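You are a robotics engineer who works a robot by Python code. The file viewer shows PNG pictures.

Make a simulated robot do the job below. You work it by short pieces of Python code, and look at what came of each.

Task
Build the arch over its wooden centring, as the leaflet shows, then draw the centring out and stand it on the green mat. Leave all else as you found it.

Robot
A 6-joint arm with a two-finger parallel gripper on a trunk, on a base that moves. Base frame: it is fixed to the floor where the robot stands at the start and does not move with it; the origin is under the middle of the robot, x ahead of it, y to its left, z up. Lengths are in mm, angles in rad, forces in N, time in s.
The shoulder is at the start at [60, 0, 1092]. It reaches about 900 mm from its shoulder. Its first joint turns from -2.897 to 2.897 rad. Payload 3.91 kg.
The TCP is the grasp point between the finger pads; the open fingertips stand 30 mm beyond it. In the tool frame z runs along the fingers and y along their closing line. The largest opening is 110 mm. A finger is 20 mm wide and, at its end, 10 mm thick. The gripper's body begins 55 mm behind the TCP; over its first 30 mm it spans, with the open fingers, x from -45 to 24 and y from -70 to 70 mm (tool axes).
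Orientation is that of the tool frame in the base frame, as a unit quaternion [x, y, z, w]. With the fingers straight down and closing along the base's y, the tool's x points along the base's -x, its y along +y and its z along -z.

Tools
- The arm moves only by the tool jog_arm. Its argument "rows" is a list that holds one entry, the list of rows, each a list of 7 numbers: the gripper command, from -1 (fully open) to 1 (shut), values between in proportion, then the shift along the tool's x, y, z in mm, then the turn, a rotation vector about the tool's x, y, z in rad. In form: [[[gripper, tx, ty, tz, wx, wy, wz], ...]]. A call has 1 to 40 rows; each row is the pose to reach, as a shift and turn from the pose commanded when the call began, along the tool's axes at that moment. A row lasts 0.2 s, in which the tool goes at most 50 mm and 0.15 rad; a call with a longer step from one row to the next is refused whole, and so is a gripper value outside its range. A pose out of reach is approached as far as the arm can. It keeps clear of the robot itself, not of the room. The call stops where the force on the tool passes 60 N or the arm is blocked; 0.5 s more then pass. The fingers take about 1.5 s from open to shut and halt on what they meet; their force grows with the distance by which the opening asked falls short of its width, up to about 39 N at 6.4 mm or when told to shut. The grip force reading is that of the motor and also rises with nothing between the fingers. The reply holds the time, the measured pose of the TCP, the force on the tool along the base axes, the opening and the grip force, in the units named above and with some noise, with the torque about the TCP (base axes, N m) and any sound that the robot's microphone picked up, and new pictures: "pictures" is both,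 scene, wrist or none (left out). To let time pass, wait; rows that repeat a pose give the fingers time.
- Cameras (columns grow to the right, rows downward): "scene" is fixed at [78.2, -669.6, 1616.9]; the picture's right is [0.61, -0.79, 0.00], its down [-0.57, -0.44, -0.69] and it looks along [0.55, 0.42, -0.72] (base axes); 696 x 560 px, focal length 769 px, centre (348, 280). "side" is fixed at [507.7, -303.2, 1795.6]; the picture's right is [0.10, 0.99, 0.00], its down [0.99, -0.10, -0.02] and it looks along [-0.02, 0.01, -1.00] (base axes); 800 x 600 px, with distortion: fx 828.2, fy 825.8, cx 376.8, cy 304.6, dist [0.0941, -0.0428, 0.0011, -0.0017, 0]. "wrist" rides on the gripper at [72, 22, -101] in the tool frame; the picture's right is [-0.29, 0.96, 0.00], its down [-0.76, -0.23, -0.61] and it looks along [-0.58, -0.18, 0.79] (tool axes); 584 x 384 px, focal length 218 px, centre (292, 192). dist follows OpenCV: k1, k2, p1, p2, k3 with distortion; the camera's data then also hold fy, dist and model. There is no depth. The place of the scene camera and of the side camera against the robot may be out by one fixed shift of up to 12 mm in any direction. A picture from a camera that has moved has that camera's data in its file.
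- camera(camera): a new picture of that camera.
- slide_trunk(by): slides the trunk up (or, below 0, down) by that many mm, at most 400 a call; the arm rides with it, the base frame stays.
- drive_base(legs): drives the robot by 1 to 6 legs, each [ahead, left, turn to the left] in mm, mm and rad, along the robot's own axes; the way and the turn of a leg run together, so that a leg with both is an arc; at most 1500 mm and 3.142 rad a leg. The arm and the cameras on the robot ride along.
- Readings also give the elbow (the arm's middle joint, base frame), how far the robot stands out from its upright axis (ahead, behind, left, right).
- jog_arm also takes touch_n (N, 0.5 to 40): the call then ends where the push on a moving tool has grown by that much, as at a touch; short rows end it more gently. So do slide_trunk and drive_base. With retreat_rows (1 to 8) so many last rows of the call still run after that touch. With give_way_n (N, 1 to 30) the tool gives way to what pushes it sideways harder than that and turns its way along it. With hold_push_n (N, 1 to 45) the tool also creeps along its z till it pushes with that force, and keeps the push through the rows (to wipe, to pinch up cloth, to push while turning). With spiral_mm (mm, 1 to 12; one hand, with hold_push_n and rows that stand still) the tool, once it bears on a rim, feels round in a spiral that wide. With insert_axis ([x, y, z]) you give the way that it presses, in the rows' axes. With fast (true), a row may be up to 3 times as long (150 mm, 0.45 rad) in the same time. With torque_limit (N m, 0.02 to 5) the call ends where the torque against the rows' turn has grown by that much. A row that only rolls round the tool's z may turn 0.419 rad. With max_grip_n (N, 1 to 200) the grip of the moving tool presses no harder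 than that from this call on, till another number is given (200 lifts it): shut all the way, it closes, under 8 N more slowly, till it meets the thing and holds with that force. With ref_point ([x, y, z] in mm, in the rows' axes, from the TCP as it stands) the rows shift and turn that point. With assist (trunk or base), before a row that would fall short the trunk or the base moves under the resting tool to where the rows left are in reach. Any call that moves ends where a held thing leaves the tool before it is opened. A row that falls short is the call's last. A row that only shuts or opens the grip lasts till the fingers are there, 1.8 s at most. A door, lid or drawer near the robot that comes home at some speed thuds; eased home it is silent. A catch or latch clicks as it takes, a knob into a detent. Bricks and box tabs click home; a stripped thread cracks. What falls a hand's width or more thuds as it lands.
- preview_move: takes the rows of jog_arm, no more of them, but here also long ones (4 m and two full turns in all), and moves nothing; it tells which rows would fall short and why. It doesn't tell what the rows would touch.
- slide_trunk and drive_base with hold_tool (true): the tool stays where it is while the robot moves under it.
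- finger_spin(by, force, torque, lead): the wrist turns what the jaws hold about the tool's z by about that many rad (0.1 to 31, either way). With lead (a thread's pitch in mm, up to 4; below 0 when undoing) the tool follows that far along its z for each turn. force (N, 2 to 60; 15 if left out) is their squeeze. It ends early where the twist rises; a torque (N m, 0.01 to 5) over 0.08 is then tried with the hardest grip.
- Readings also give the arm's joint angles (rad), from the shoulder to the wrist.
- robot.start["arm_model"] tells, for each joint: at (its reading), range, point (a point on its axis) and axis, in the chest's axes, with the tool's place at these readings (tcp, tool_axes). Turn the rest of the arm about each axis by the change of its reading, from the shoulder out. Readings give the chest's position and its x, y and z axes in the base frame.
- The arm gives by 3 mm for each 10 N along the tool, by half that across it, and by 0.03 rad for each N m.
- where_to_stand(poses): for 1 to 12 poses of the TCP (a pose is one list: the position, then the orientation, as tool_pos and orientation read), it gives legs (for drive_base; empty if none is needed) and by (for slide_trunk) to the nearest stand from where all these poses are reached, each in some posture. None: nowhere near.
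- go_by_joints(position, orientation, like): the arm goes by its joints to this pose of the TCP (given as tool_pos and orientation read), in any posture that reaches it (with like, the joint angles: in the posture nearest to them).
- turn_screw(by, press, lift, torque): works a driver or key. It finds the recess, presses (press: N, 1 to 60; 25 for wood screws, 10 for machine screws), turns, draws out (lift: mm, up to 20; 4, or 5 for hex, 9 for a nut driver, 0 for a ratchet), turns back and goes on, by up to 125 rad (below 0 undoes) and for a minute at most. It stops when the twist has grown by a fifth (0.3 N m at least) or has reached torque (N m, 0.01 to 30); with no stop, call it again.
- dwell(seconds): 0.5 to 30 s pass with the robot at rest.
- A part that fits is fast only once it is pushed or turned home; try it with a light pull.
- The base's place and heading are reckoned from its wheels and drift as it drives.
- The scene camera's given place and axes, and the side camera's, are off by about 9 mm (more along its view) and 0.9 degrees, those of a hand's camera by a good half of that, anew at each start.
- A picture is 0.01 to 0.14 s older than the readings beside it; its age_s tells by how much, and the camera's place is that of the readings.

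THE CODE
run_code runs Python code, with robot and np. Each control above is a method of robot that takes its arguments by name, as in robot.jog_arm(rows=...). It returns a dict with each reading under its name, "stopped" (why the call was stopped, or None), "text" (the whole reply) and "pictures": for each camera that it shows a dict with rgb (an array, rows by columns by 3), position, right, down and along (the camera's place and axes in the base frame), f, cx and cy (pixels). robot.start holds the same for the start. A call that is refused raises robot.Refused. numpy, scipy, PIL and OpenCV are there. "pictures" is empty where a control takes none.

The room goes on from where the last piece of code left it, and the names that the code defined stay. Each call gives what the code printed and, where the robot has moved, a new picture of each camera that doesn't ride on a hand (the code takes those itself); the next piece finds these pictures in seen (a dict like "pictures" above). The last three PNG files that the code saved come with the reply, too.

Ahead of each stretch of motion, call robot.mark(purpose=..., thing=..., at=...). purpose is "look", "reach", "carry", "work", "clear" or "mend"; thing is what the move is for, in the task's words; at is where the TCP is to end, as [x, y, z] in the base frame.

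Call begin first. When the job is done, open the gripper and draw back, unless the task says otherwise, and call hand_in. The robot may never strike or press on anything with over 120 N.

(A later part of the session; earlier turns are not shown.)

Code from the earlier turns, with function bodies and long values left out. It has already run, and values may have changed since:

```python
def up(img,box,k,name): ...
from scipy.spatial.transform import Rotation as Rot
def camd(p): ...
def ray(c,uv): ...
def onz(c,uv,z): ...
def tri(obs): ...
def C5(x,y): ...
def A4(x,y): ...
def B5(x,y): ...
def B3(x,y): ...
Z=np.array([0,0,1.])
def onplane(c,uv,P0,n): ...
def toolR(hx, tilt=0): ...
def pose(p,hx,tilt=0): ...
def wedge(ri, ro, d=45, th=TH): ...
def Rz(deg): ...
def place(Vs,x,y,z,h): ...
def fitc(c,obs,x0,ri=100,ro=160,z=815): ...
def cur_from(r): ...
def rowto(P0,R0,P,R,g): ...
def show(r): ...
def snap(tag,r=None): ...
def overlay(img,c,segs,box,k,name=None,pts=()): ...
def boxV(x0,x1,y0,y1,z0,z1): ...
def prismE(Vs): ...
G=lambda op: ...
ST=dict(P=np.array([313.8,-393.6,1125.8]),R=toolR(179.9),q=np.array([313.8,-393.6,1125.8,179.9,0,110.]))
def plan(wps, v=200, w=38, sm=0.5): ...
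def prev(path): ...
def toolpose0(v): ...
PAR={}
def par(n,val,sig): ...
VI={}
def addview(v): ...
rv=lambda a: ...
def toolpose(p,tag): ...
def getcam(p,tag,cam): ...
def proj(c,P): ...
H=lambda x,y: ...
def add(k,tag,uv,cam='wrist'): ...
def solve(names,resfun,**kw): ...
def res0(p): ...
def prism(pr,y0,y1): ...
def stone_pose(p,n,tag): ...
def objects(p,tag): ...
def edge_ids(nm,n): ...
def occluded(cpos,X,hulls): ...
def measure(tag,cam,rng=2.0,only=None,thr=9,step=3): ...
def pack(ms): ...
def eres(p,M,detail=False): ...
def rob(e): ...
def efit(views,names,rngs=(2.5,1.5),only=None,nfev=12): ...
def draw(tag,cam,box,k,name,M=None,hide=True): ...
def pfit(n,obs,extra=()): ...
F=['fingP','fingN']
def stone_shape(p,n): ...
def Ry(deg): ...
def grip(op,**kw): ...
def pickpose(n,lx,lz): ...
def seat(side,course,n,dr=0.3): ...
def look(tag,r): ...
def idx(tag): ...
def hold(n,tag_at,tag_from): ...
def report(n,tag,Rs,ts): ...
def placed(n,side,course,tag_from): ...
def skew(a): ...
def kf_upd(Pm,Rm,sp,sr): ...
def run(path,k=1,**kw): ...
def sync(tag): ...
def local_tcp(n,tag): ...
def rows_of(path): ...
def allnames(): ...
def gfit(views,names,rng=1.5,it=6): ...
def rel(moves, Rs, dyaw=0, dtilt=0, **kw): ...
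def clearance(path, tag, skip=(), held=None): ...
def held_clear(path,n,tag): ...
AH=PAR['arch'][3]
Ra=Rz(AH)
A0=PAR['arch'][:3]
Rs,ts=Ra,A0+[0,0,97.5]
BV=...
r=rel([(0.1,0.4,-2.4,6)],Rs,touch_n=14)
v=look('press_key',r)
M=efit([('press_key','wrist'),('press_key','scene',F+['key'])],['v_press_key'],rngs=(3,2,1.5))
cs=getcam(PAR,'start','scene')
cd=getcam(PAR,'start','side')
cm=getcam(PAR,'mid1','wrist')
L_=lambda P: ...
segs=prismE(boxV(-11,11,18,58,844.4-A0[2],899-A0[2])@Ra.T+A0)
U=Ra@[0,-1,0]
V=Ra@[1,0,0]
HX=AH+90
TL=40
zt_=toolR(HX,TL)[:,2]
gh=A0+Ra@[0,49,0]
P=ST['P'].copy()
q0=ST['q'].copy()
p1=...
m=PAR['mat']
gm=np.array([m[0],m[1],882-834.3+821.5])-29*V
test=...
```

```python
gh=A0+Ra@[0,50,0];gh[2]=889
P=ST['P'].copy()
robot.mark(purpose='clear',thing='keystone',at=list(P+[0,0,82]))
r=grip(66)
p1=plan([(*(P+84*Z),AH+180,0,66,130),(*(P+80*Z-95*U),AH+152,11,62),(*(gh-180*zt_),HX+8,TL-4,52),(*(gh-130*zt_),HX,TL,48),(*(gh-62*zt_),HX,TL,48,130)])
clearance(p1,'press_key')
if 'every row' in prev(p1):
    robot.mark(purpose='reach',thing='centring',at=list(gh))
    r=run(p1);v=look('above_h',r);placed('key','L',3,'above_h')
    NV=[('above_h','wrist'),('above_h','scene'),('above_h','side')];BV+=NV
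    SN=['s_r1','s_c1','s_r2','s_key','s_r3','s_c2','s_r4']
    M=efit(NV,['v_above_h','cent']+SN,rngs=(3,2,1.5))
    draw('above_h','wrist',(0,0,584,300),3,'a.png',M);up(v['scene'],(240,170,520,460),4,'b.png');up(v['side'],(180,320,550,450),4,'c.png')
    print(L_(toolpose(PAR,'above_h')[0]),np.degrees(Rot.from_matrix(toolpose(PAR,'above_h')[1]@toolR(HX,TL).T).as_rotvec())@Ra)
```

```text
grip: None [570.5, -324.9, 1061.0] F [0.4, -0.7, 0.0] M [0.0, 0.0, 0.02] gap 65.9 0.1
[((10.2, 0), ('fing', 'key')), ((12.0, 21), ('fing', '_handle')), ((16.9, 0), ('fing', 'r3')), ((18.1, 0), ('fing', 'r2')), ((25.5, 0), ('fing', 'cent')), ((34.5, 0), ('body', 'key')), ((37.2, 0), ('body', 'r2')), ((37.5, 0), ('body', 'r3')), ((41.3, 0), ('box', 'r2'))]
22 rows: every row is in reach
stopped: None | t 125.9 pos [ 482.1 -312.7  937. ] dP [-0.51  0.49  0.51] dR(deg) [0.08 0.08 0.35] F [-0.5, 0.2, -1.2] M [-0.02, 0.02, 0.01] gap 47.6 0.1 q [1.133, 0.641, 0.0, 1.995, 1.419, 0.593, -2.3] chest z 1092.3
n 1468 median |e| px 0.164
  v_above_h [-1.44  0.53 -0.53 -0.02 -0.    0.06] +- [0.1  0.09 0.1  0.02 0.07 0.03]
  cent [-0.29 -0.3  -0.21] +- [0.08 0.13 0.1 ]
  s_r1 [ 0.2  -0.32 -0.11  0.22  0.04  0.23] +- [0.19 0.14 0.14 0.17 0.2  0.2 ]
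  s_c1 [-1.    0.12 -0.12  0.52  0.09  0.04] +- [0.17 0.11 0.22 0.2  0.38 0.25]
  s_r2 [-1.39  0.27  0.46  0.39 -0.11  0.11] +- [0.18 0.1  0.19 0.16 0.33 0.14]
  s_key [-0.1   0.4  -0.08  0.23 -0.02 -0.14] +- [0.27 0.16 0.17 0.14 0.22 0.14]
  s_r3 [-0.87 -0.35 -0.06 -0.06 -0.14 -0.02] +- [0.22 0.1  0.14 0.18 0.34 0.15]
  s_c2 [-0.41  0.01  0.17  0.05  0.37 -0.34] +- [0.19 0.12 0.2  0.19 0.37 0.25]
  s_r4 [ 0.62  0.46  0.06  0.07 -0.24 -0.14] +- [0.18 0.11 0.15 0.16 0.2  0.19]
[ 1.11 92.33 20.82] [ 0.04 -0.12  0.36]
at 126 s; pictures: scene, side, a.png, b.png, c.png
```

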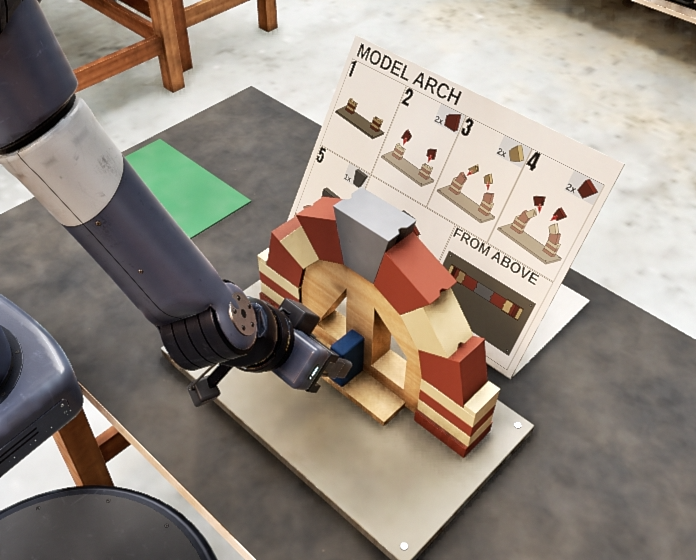

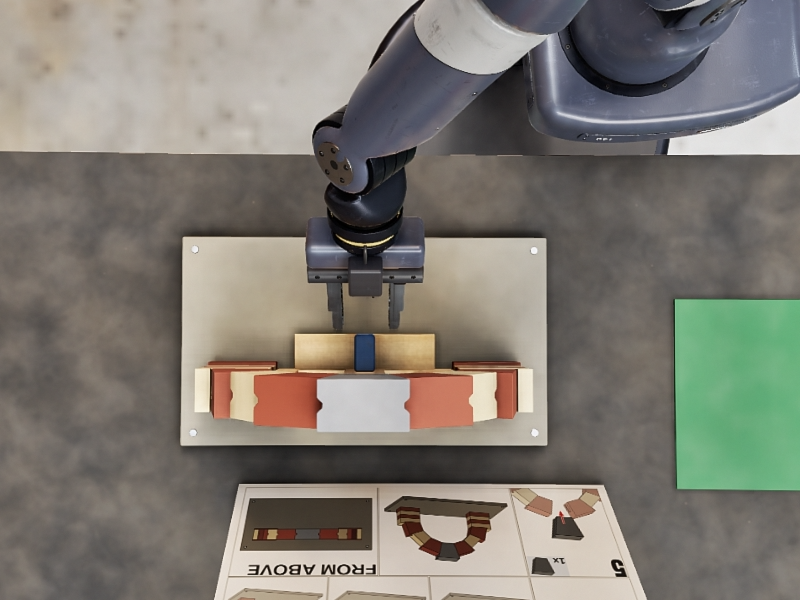

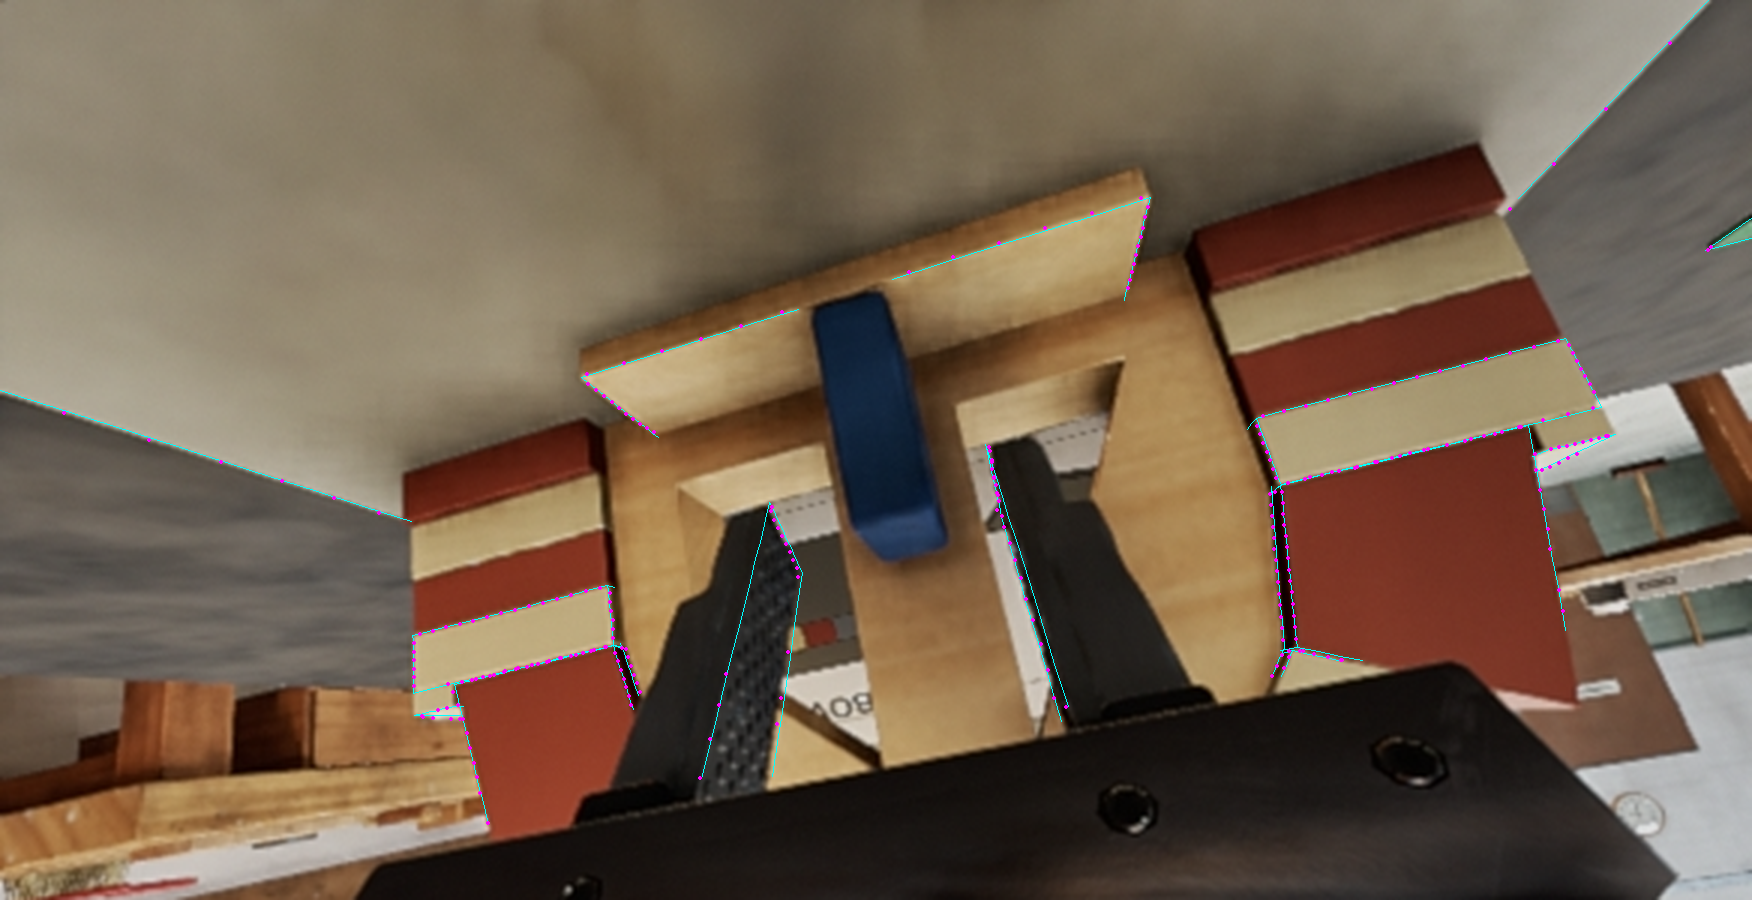

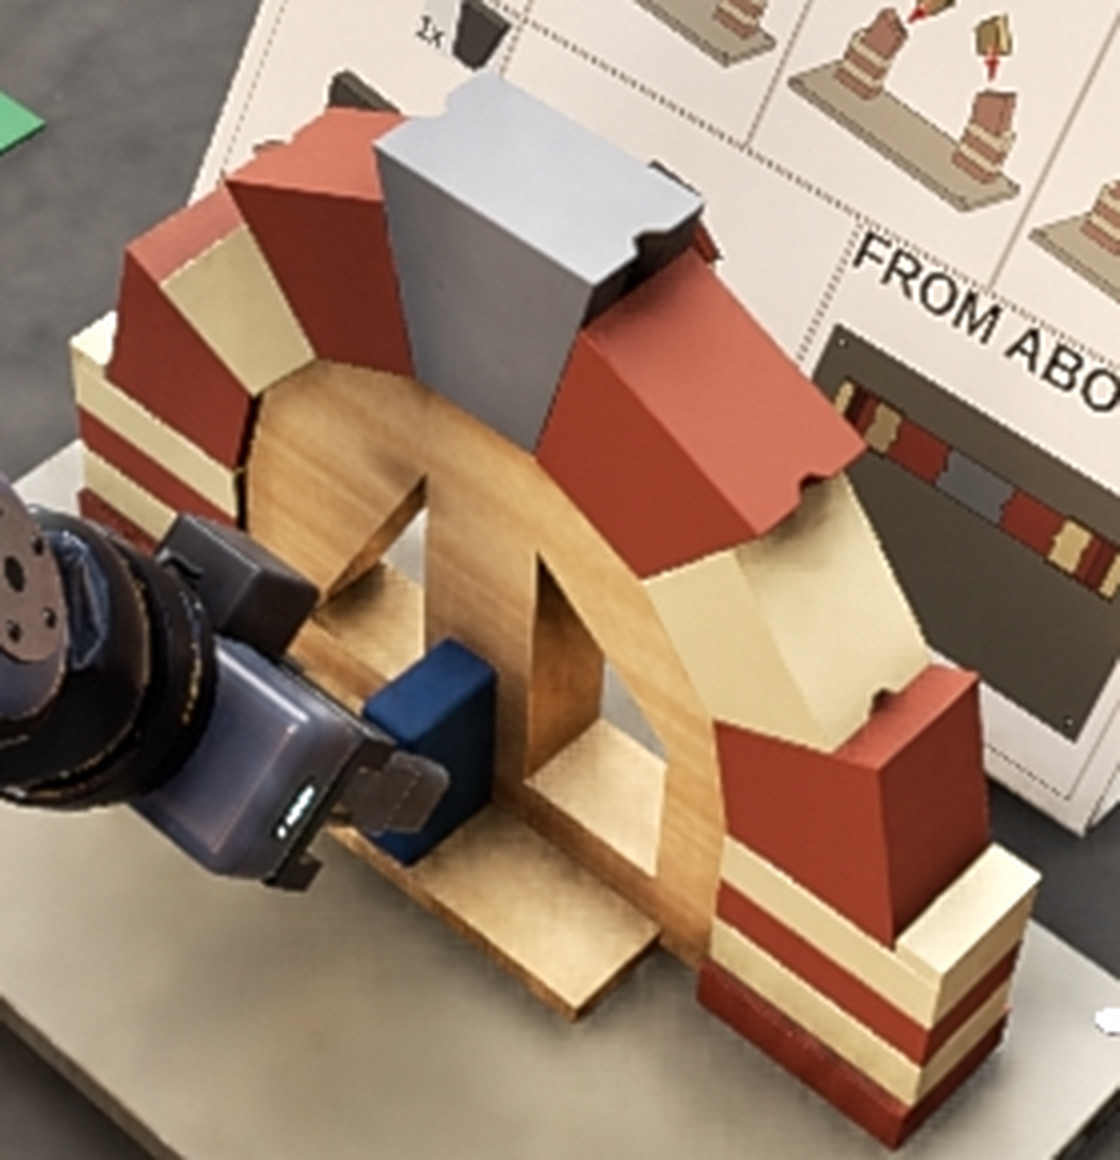

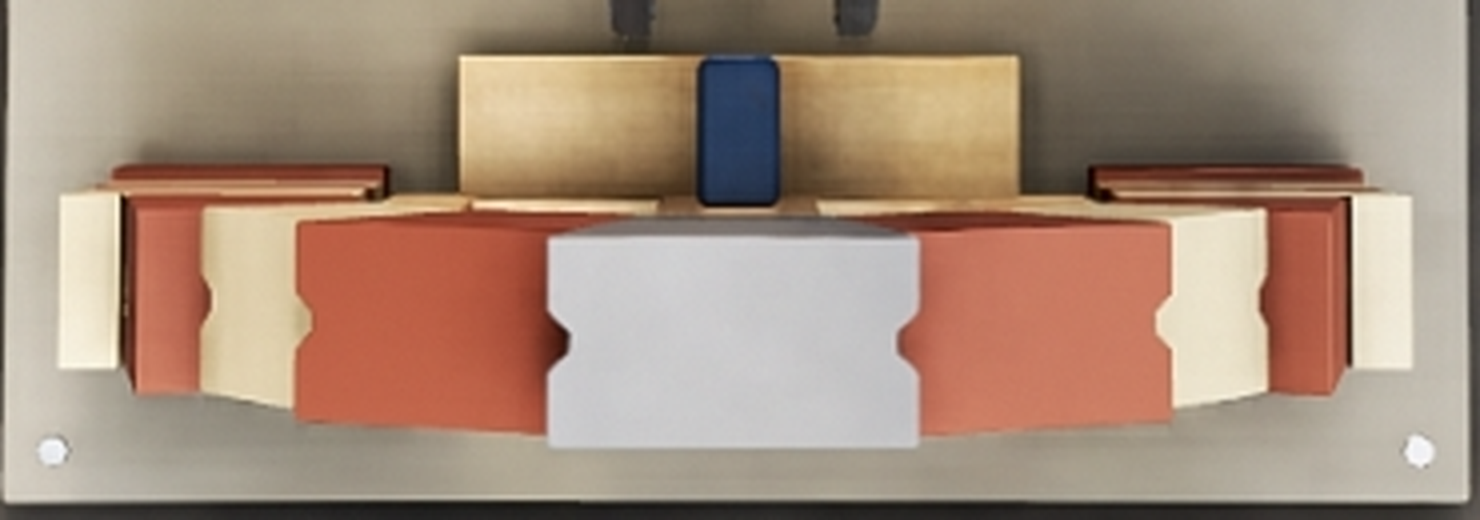

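```python
sync('above_h')
robot.mark(purpose='reach',thing='centring',at=list(gh))
gh2=gh-0.15*V
r=run(plan([(*(gh2-42*zt_),HX-.15,TL,44,80),(*gh2,HX-.15,TL,36,55)]));v=look('at_h',r)
M=efit([('at_h','wrist'),('at_h','scene',F),('at_h','side',F)],['v_at_h'],rngs=(4,3,2,1.5))
def hrep(tag): print('tcp (v, toward robot, up)',L_(toolpose(PAR,tag)[0]),'rot',np.degrees(Rot.from_matrix(toolpose(PAR,tag)[1]@toolR(HX,TL).T).as_rotvec())@Ra,'cmd',L_(ST['P']),np.degrees(Rot.from_matrix(ST['R']@toolR(HX,TL).T).as_rotvec())@Ra)
hrep('at_h')
draw('at_h','wrist',(0,0,584,300),3,'a.png',M);draw('at_h','side',(310,290,420,390),10,'b.png',M);
```

```text
sync [-2.14  1.2  -0.59] [0.11 0.02 0.33] left [-0.45  0.25 -0.13]
stopped: None | t 127.8 pos [ 523.9 -319.2  888.6] dP [ 1.66 -1.74 -0.4 ] dR(deg) [0.24 0.07 0.07] F [-0.2, -0.7, 0.1] M [0.02, -0.01, -0.01] gap 38.2 0.1 q [1.031, 0.81, 0.0, 1.906, 1.628, 0.543, -2.436] chest z 1092.3
n 215 median |e| px 0.324
  v_at_h [-2.58  1.07 -0.48 -0.02 -0.07  0.13] +- [0.1  0.07 0.05 0.02 0.07 0.04]
tcp (v, toward robot, up) [ -0.45  50.69 -26.02] rot [-0.02 -0.27  0.05] cmd [ -0.44  49.64 -26.37] [ 0.   -0.01 -0.15]
at 128 s; pictures: scene, side, a.png, b.png
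```

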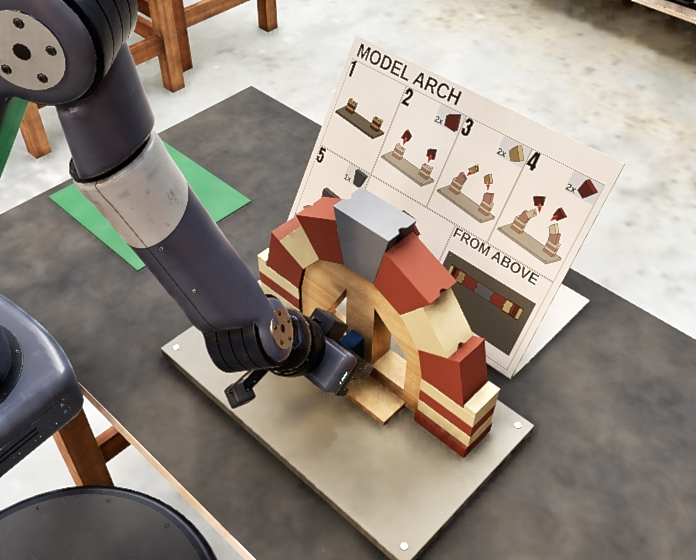

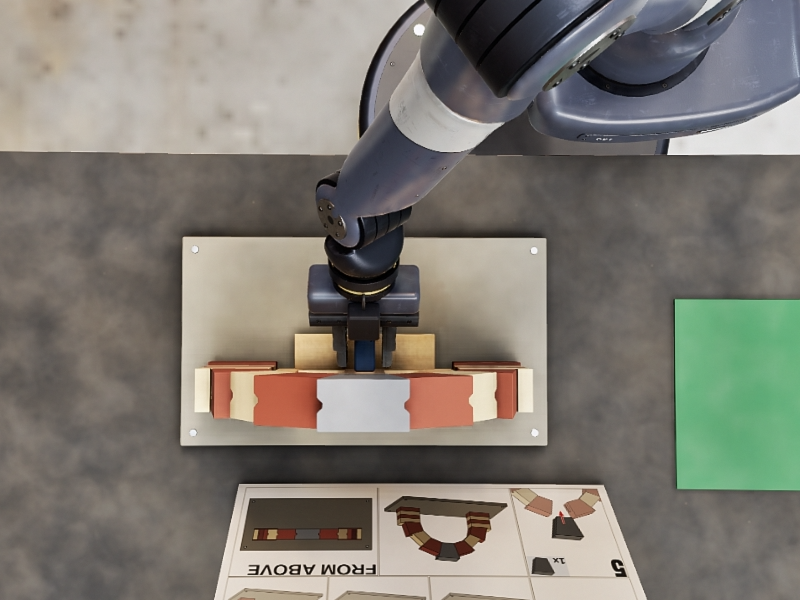

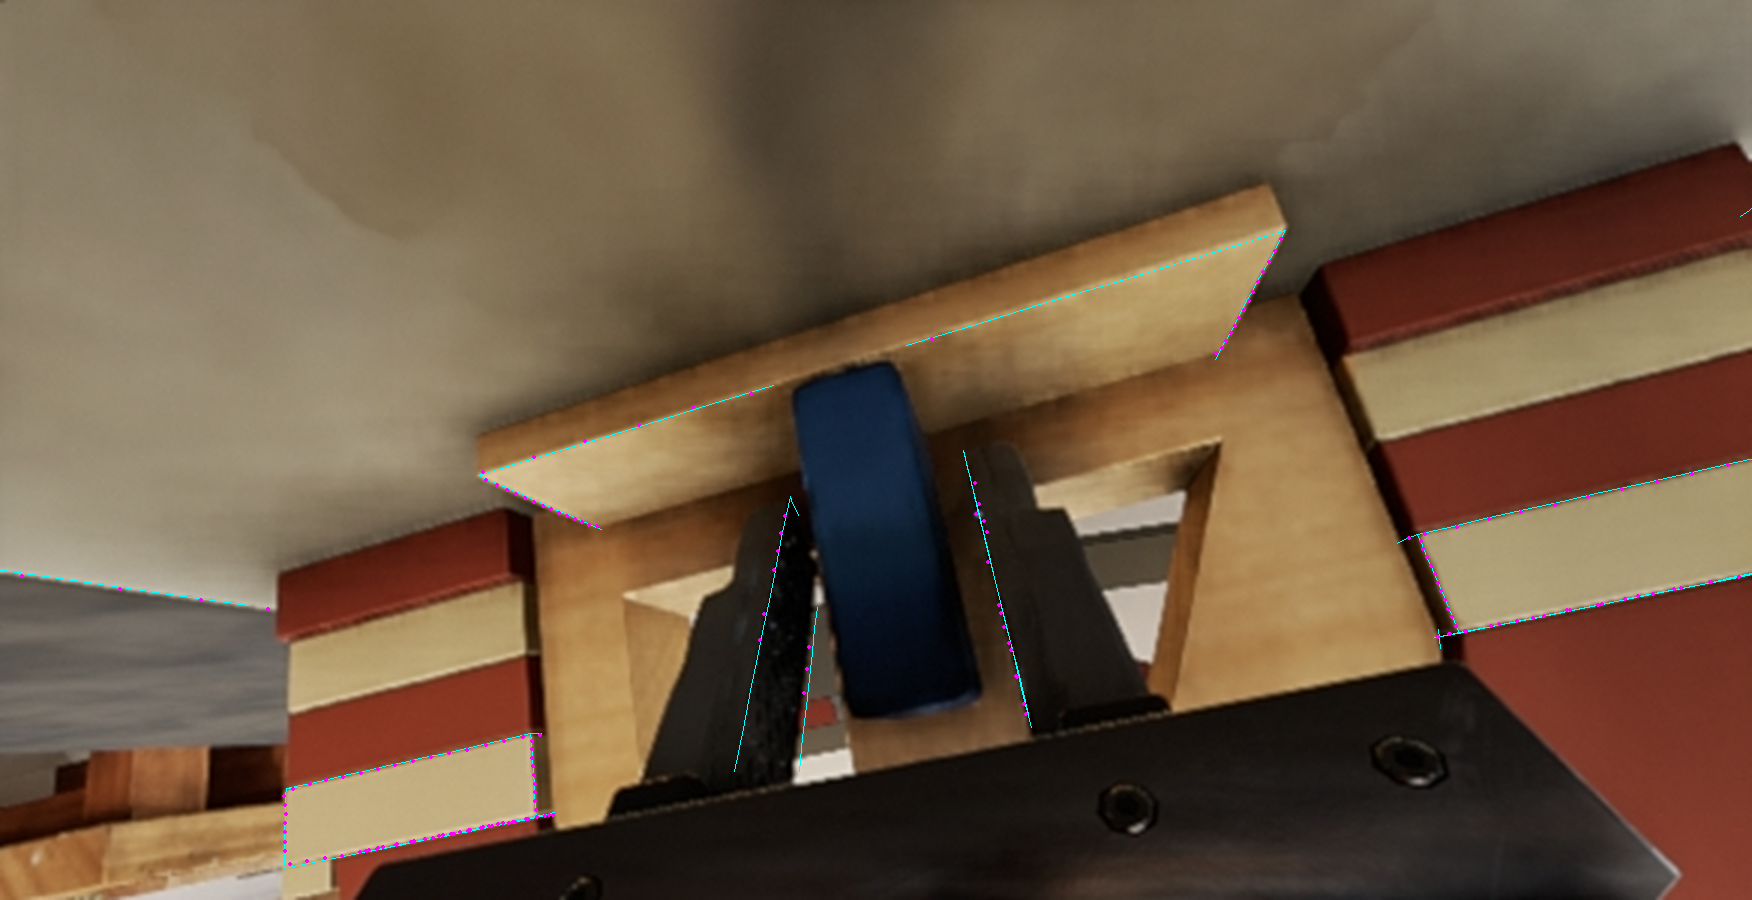

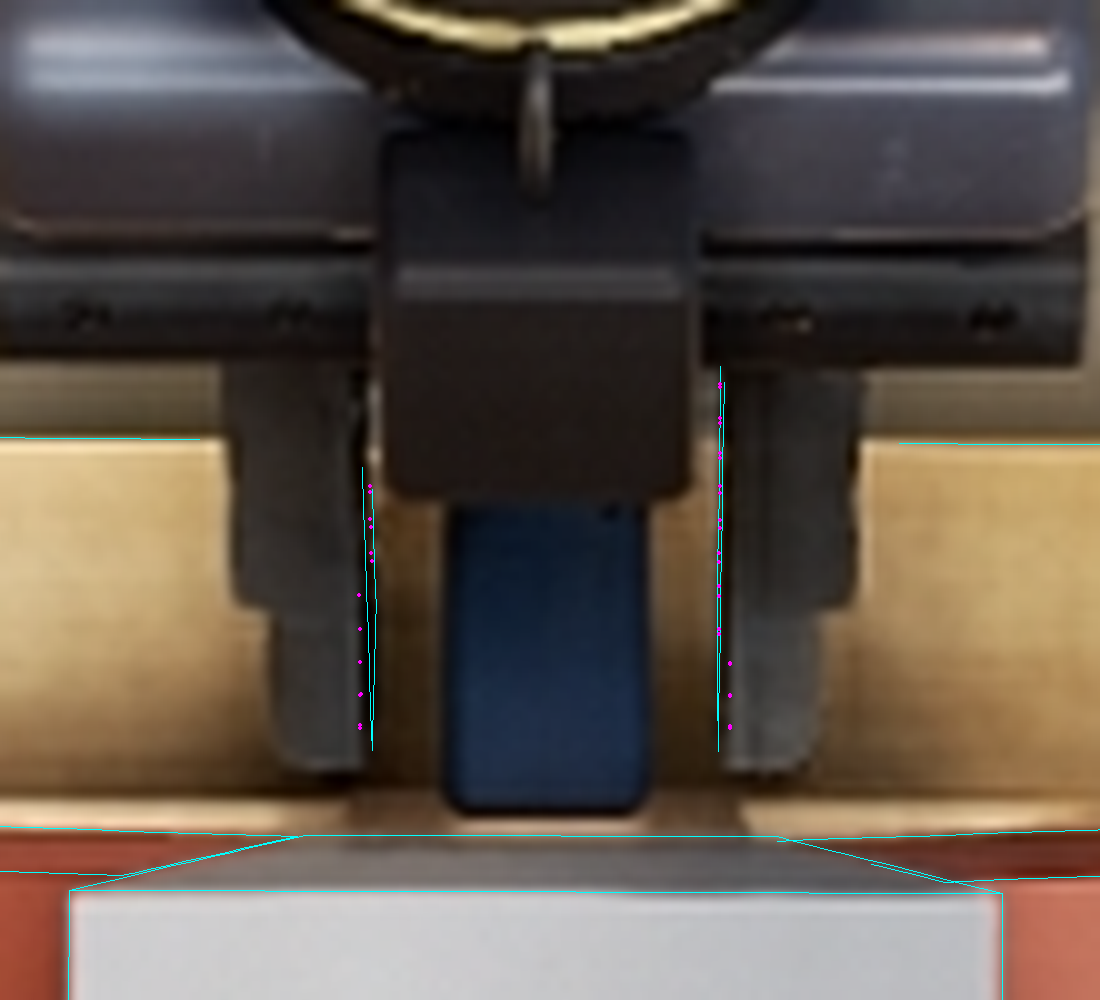

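```python
r=grip(0)
robot.mark(purpose='work',thing='centring',at=list(gh-75*U))
r=rel([(0.1,4,-0.4,8),(0.2,14,-0.5,12)],Ra,touch_n=14);v=look('pull1',r)
def archfit(tag,dy):
    par('cent',[0,dy,0],[3,3,2])
    NV=[(tag,'wrist'),(tag,'scene'),(tag,'side')]
    M=efit(NV,['v_'+tag,'cent']+SN,rngs=(3,2,1.5));hrep(tag);return M
M=archfit('pull1',13)
up(v['scene'],(240,170,520,460),4,'b.png');up(v['side'],(180,300,550,450),4,'c.png')
```

```text
grip: None [524.6, -318.4, 889.2] F [-1.1, 0.0, 0.0] M [0.12, 0.07, 0.04] gap 22.2 38.7
stopped: None | t 131.3 pos [ 511.3 -316.6  888.6] dP [ 2.64 -0.46  0.18] dR(deg) [ 0.01 -0.17 -0.01] F [3.4, 0.0, 3.1] M [-0.04, 0.09, 0.08] gap 22.2 38.4 q [1.063, 0.805, 0.0, 1.934, 1.648, 0.56, -2.491] chest z 1092.3
n 1336 median |e| px 0.171
  v_pull1 [-1.19  0.58 -0.59 -0.01 -0.05 -0.09] +- [0.16 0.13 0.07 0.03 0.07 0.06]
  cent [-0.4  12.29  0.04] +- [0.1  0.07 0.07]
  s_r1 [ 0.14 -0.36 -0.33  0.18  0.12  0.  ] +- [0.42 0.21 0.18 0.24 0.4  0.36]
  s_c1 [-0.86  0.19  0.2   0.63  0.14  0.12] +- [0.19 0.11 0.31 0.21 0.4  0.25]
  s_r2 [-1.38  0.28  0.52  0.32 -0.07  0.04] +- [0.18 0.1  0.2  0.15 0.34 0.14]
  s_key [-0.05  0.25 -0.21  0.1  -0.11 -0.2 ] +- [0.26 0.11 0.16 0.1  0.21 0.15]
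  s_r3 [-0.72 -0.4  -0.04 -0.1  -0.14  0.03] +- [0.23 0.1  0.14 0.18 0.34 0.15]
  s_c2 [-0.38  0.03 -0.18 -0.46 -0.11 -0.47] +- [0.19 0.11 0.22 0.25 0.4  0.23]
  s_r4 [ 0.45  0.57 -0.08  0.13 -0.08 -0.11] +- [0.22 0.12 0.14 0.17 0.21 0.22]
tcp (v, toward robot, up) [ -0.24  62.63 -26.78] rot [-0.25 -0.07 -0.18] cmd [ -0.24  63.64 -26.87] [ 0.   -0.   -0.15]
at 131 s; pictures: scene, side, b.png, c.png
```

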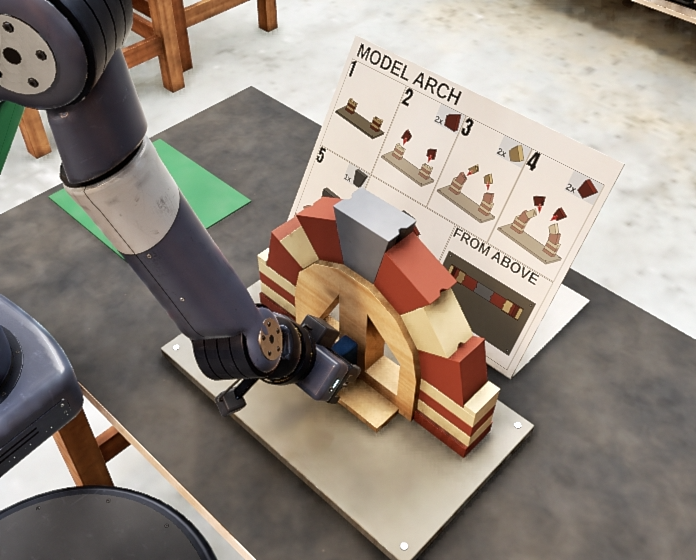

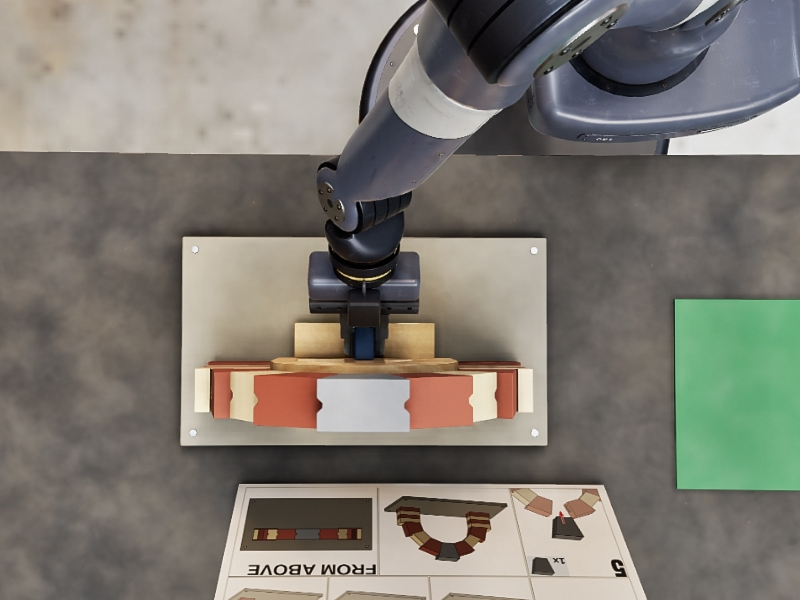

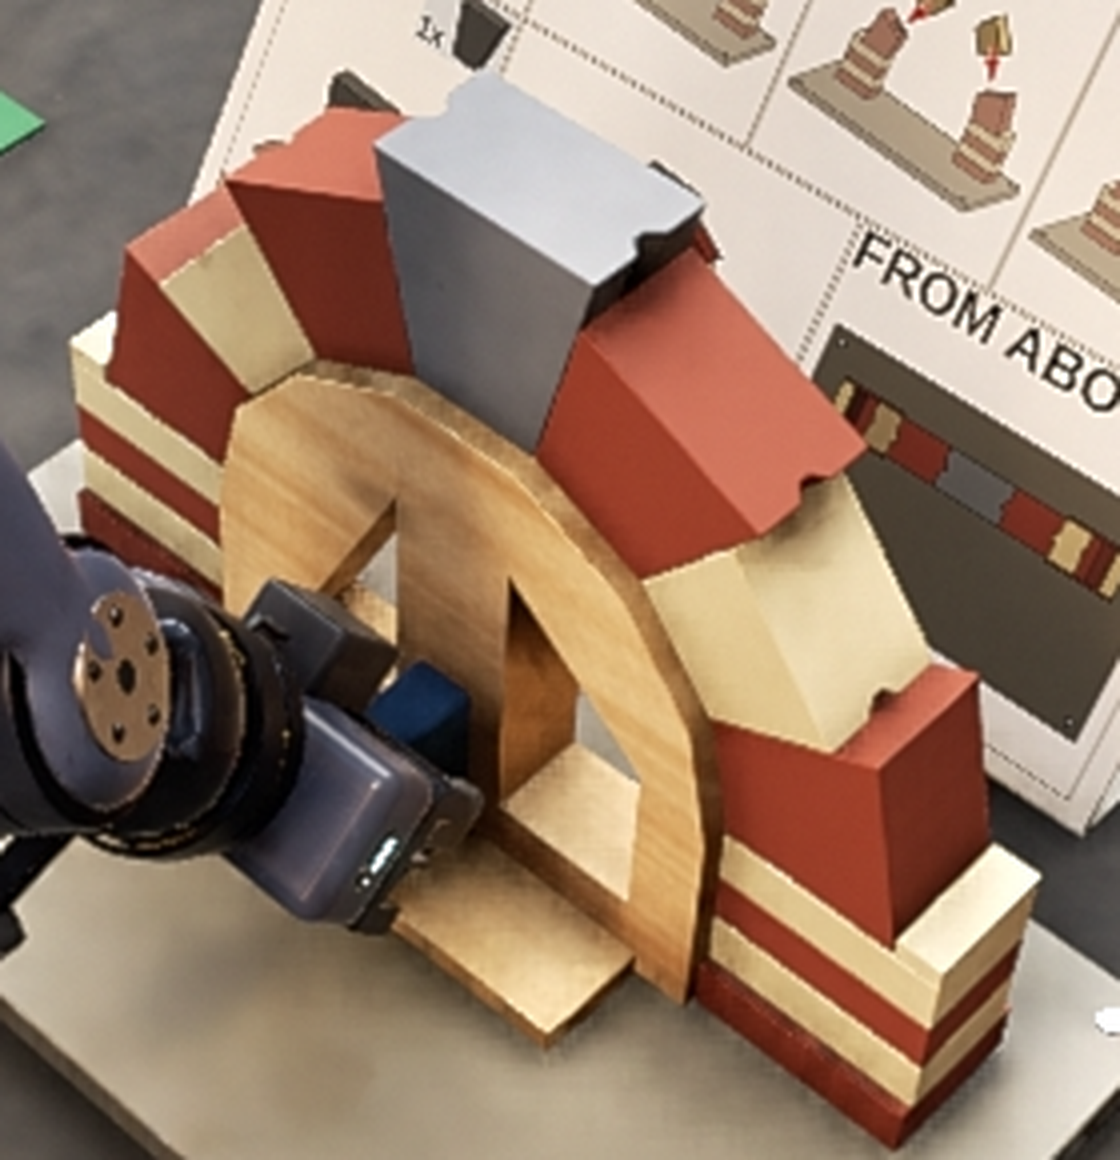

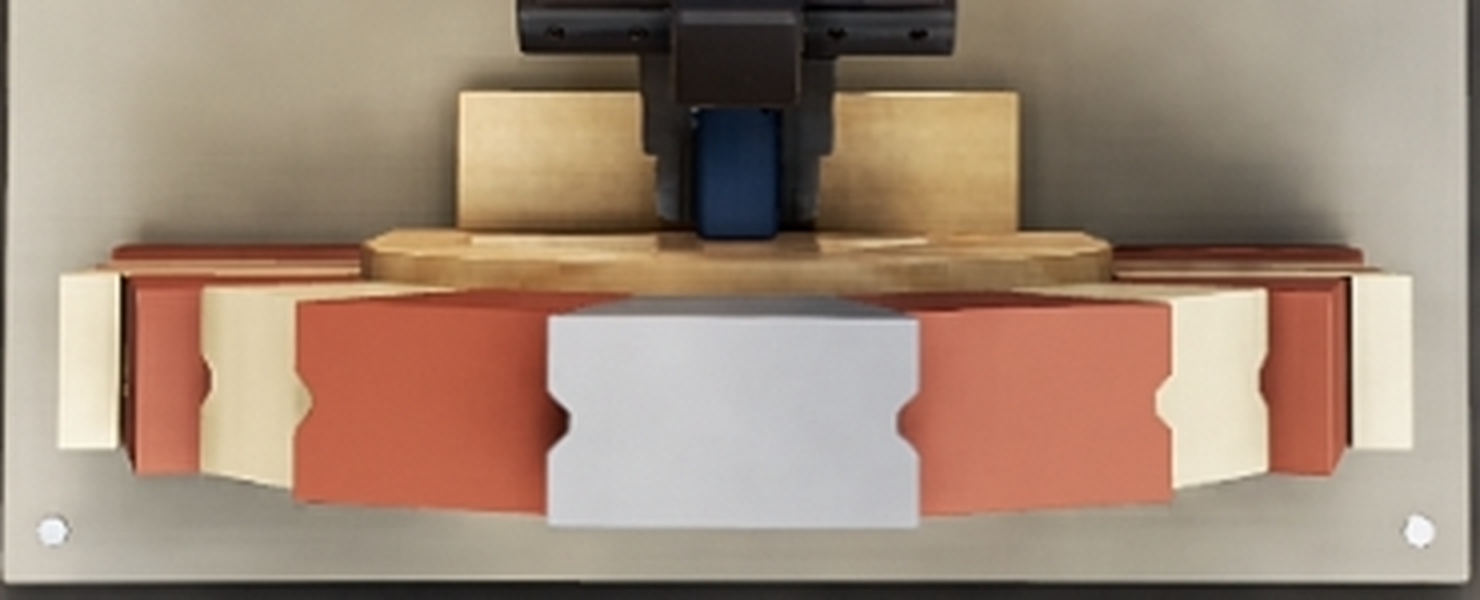

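```python
r=rel([(0.1,34,0,15),(0.1,58,0,24)],Ra,touch_n=10);v=look('pull2',r)
M=archfit('pull2',L_(np.array(r['tool_pos']))[1]-48.8)
up(v['scene'],(220,170,520,470),4,'b.png');up(v['side'],(180,240,550,450),4,'c.png')
```

```text
stopped: None | t 135.2 pos [ 453.4 -311.4  888.3] dP [ 2.42 -1.36 -0.12] dR(deg) [ 0.06 -0.07 -0.12] F [1.3, -0.1, 0.4] M [-0.15, 0.0, -0.07] gap 22.2 38.7 q [1.215, 0.777, 0.0, 2.03, 1.602, 0.616, -2.606] chest z 1092.4
n 1540 median |e| px 0.162
  v_pull2 [-1.17  0.88 -0.26 -0.05 -0.06  0.04] +- [0.11 0.13 0.07 0.03 0.06 0.04]
  cent [-0.36 70.92 -0.12] +- [0.08 0.04 0.04]
  s_r1 [-0.12 -0.58 -0.11  0.01  0.26 -0.26] +- [0.37 0.34 0.28 0.33 0.35 0.35]
  s_c1 [-0.84  0.18  0.1   0.59 -0.31  0.15] +- [0.18 0.11 0.29 0.2  0.39 0.24]
  s_r2 [-1.39  0.29  0.51  0.37 -0.14  0.14] +- [0.18 0.1  0.2  0.16 0.34 0.15]
  s_key [-0.27  0.19 -0.25 -0.07 -0.   -0.11] +- [0.27 0.12 0.17 0.11 0.22 0.16]
  s_r3 [-0.64 -0.43 -0.18 -0.14 -0.31  0.25] +- [0.22 0.1  0.14 0.19 0.34 0.15]
  s_c2 [-0.32  0.01 -0.23 -0.55 -0.15 -0.23] +- [0.2  0.11 0.23 0.25 0.41 0.25]
  s_r4 [ 0.63  0.38  0.42  0.05 -0.18 -0.09] +- [0.23 0.13 0.24 0.17 0.24 0.21]
tcp (v, toward robot, up) [ -0.07 120.99 -26.89] rot [-0.15 -0.08 -0.11] cmd [ -0.14 121.64 -26.87] [ 0.   -0.   -0.15]
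at 135 s; pictures: scene, side, b.png, c.png
```

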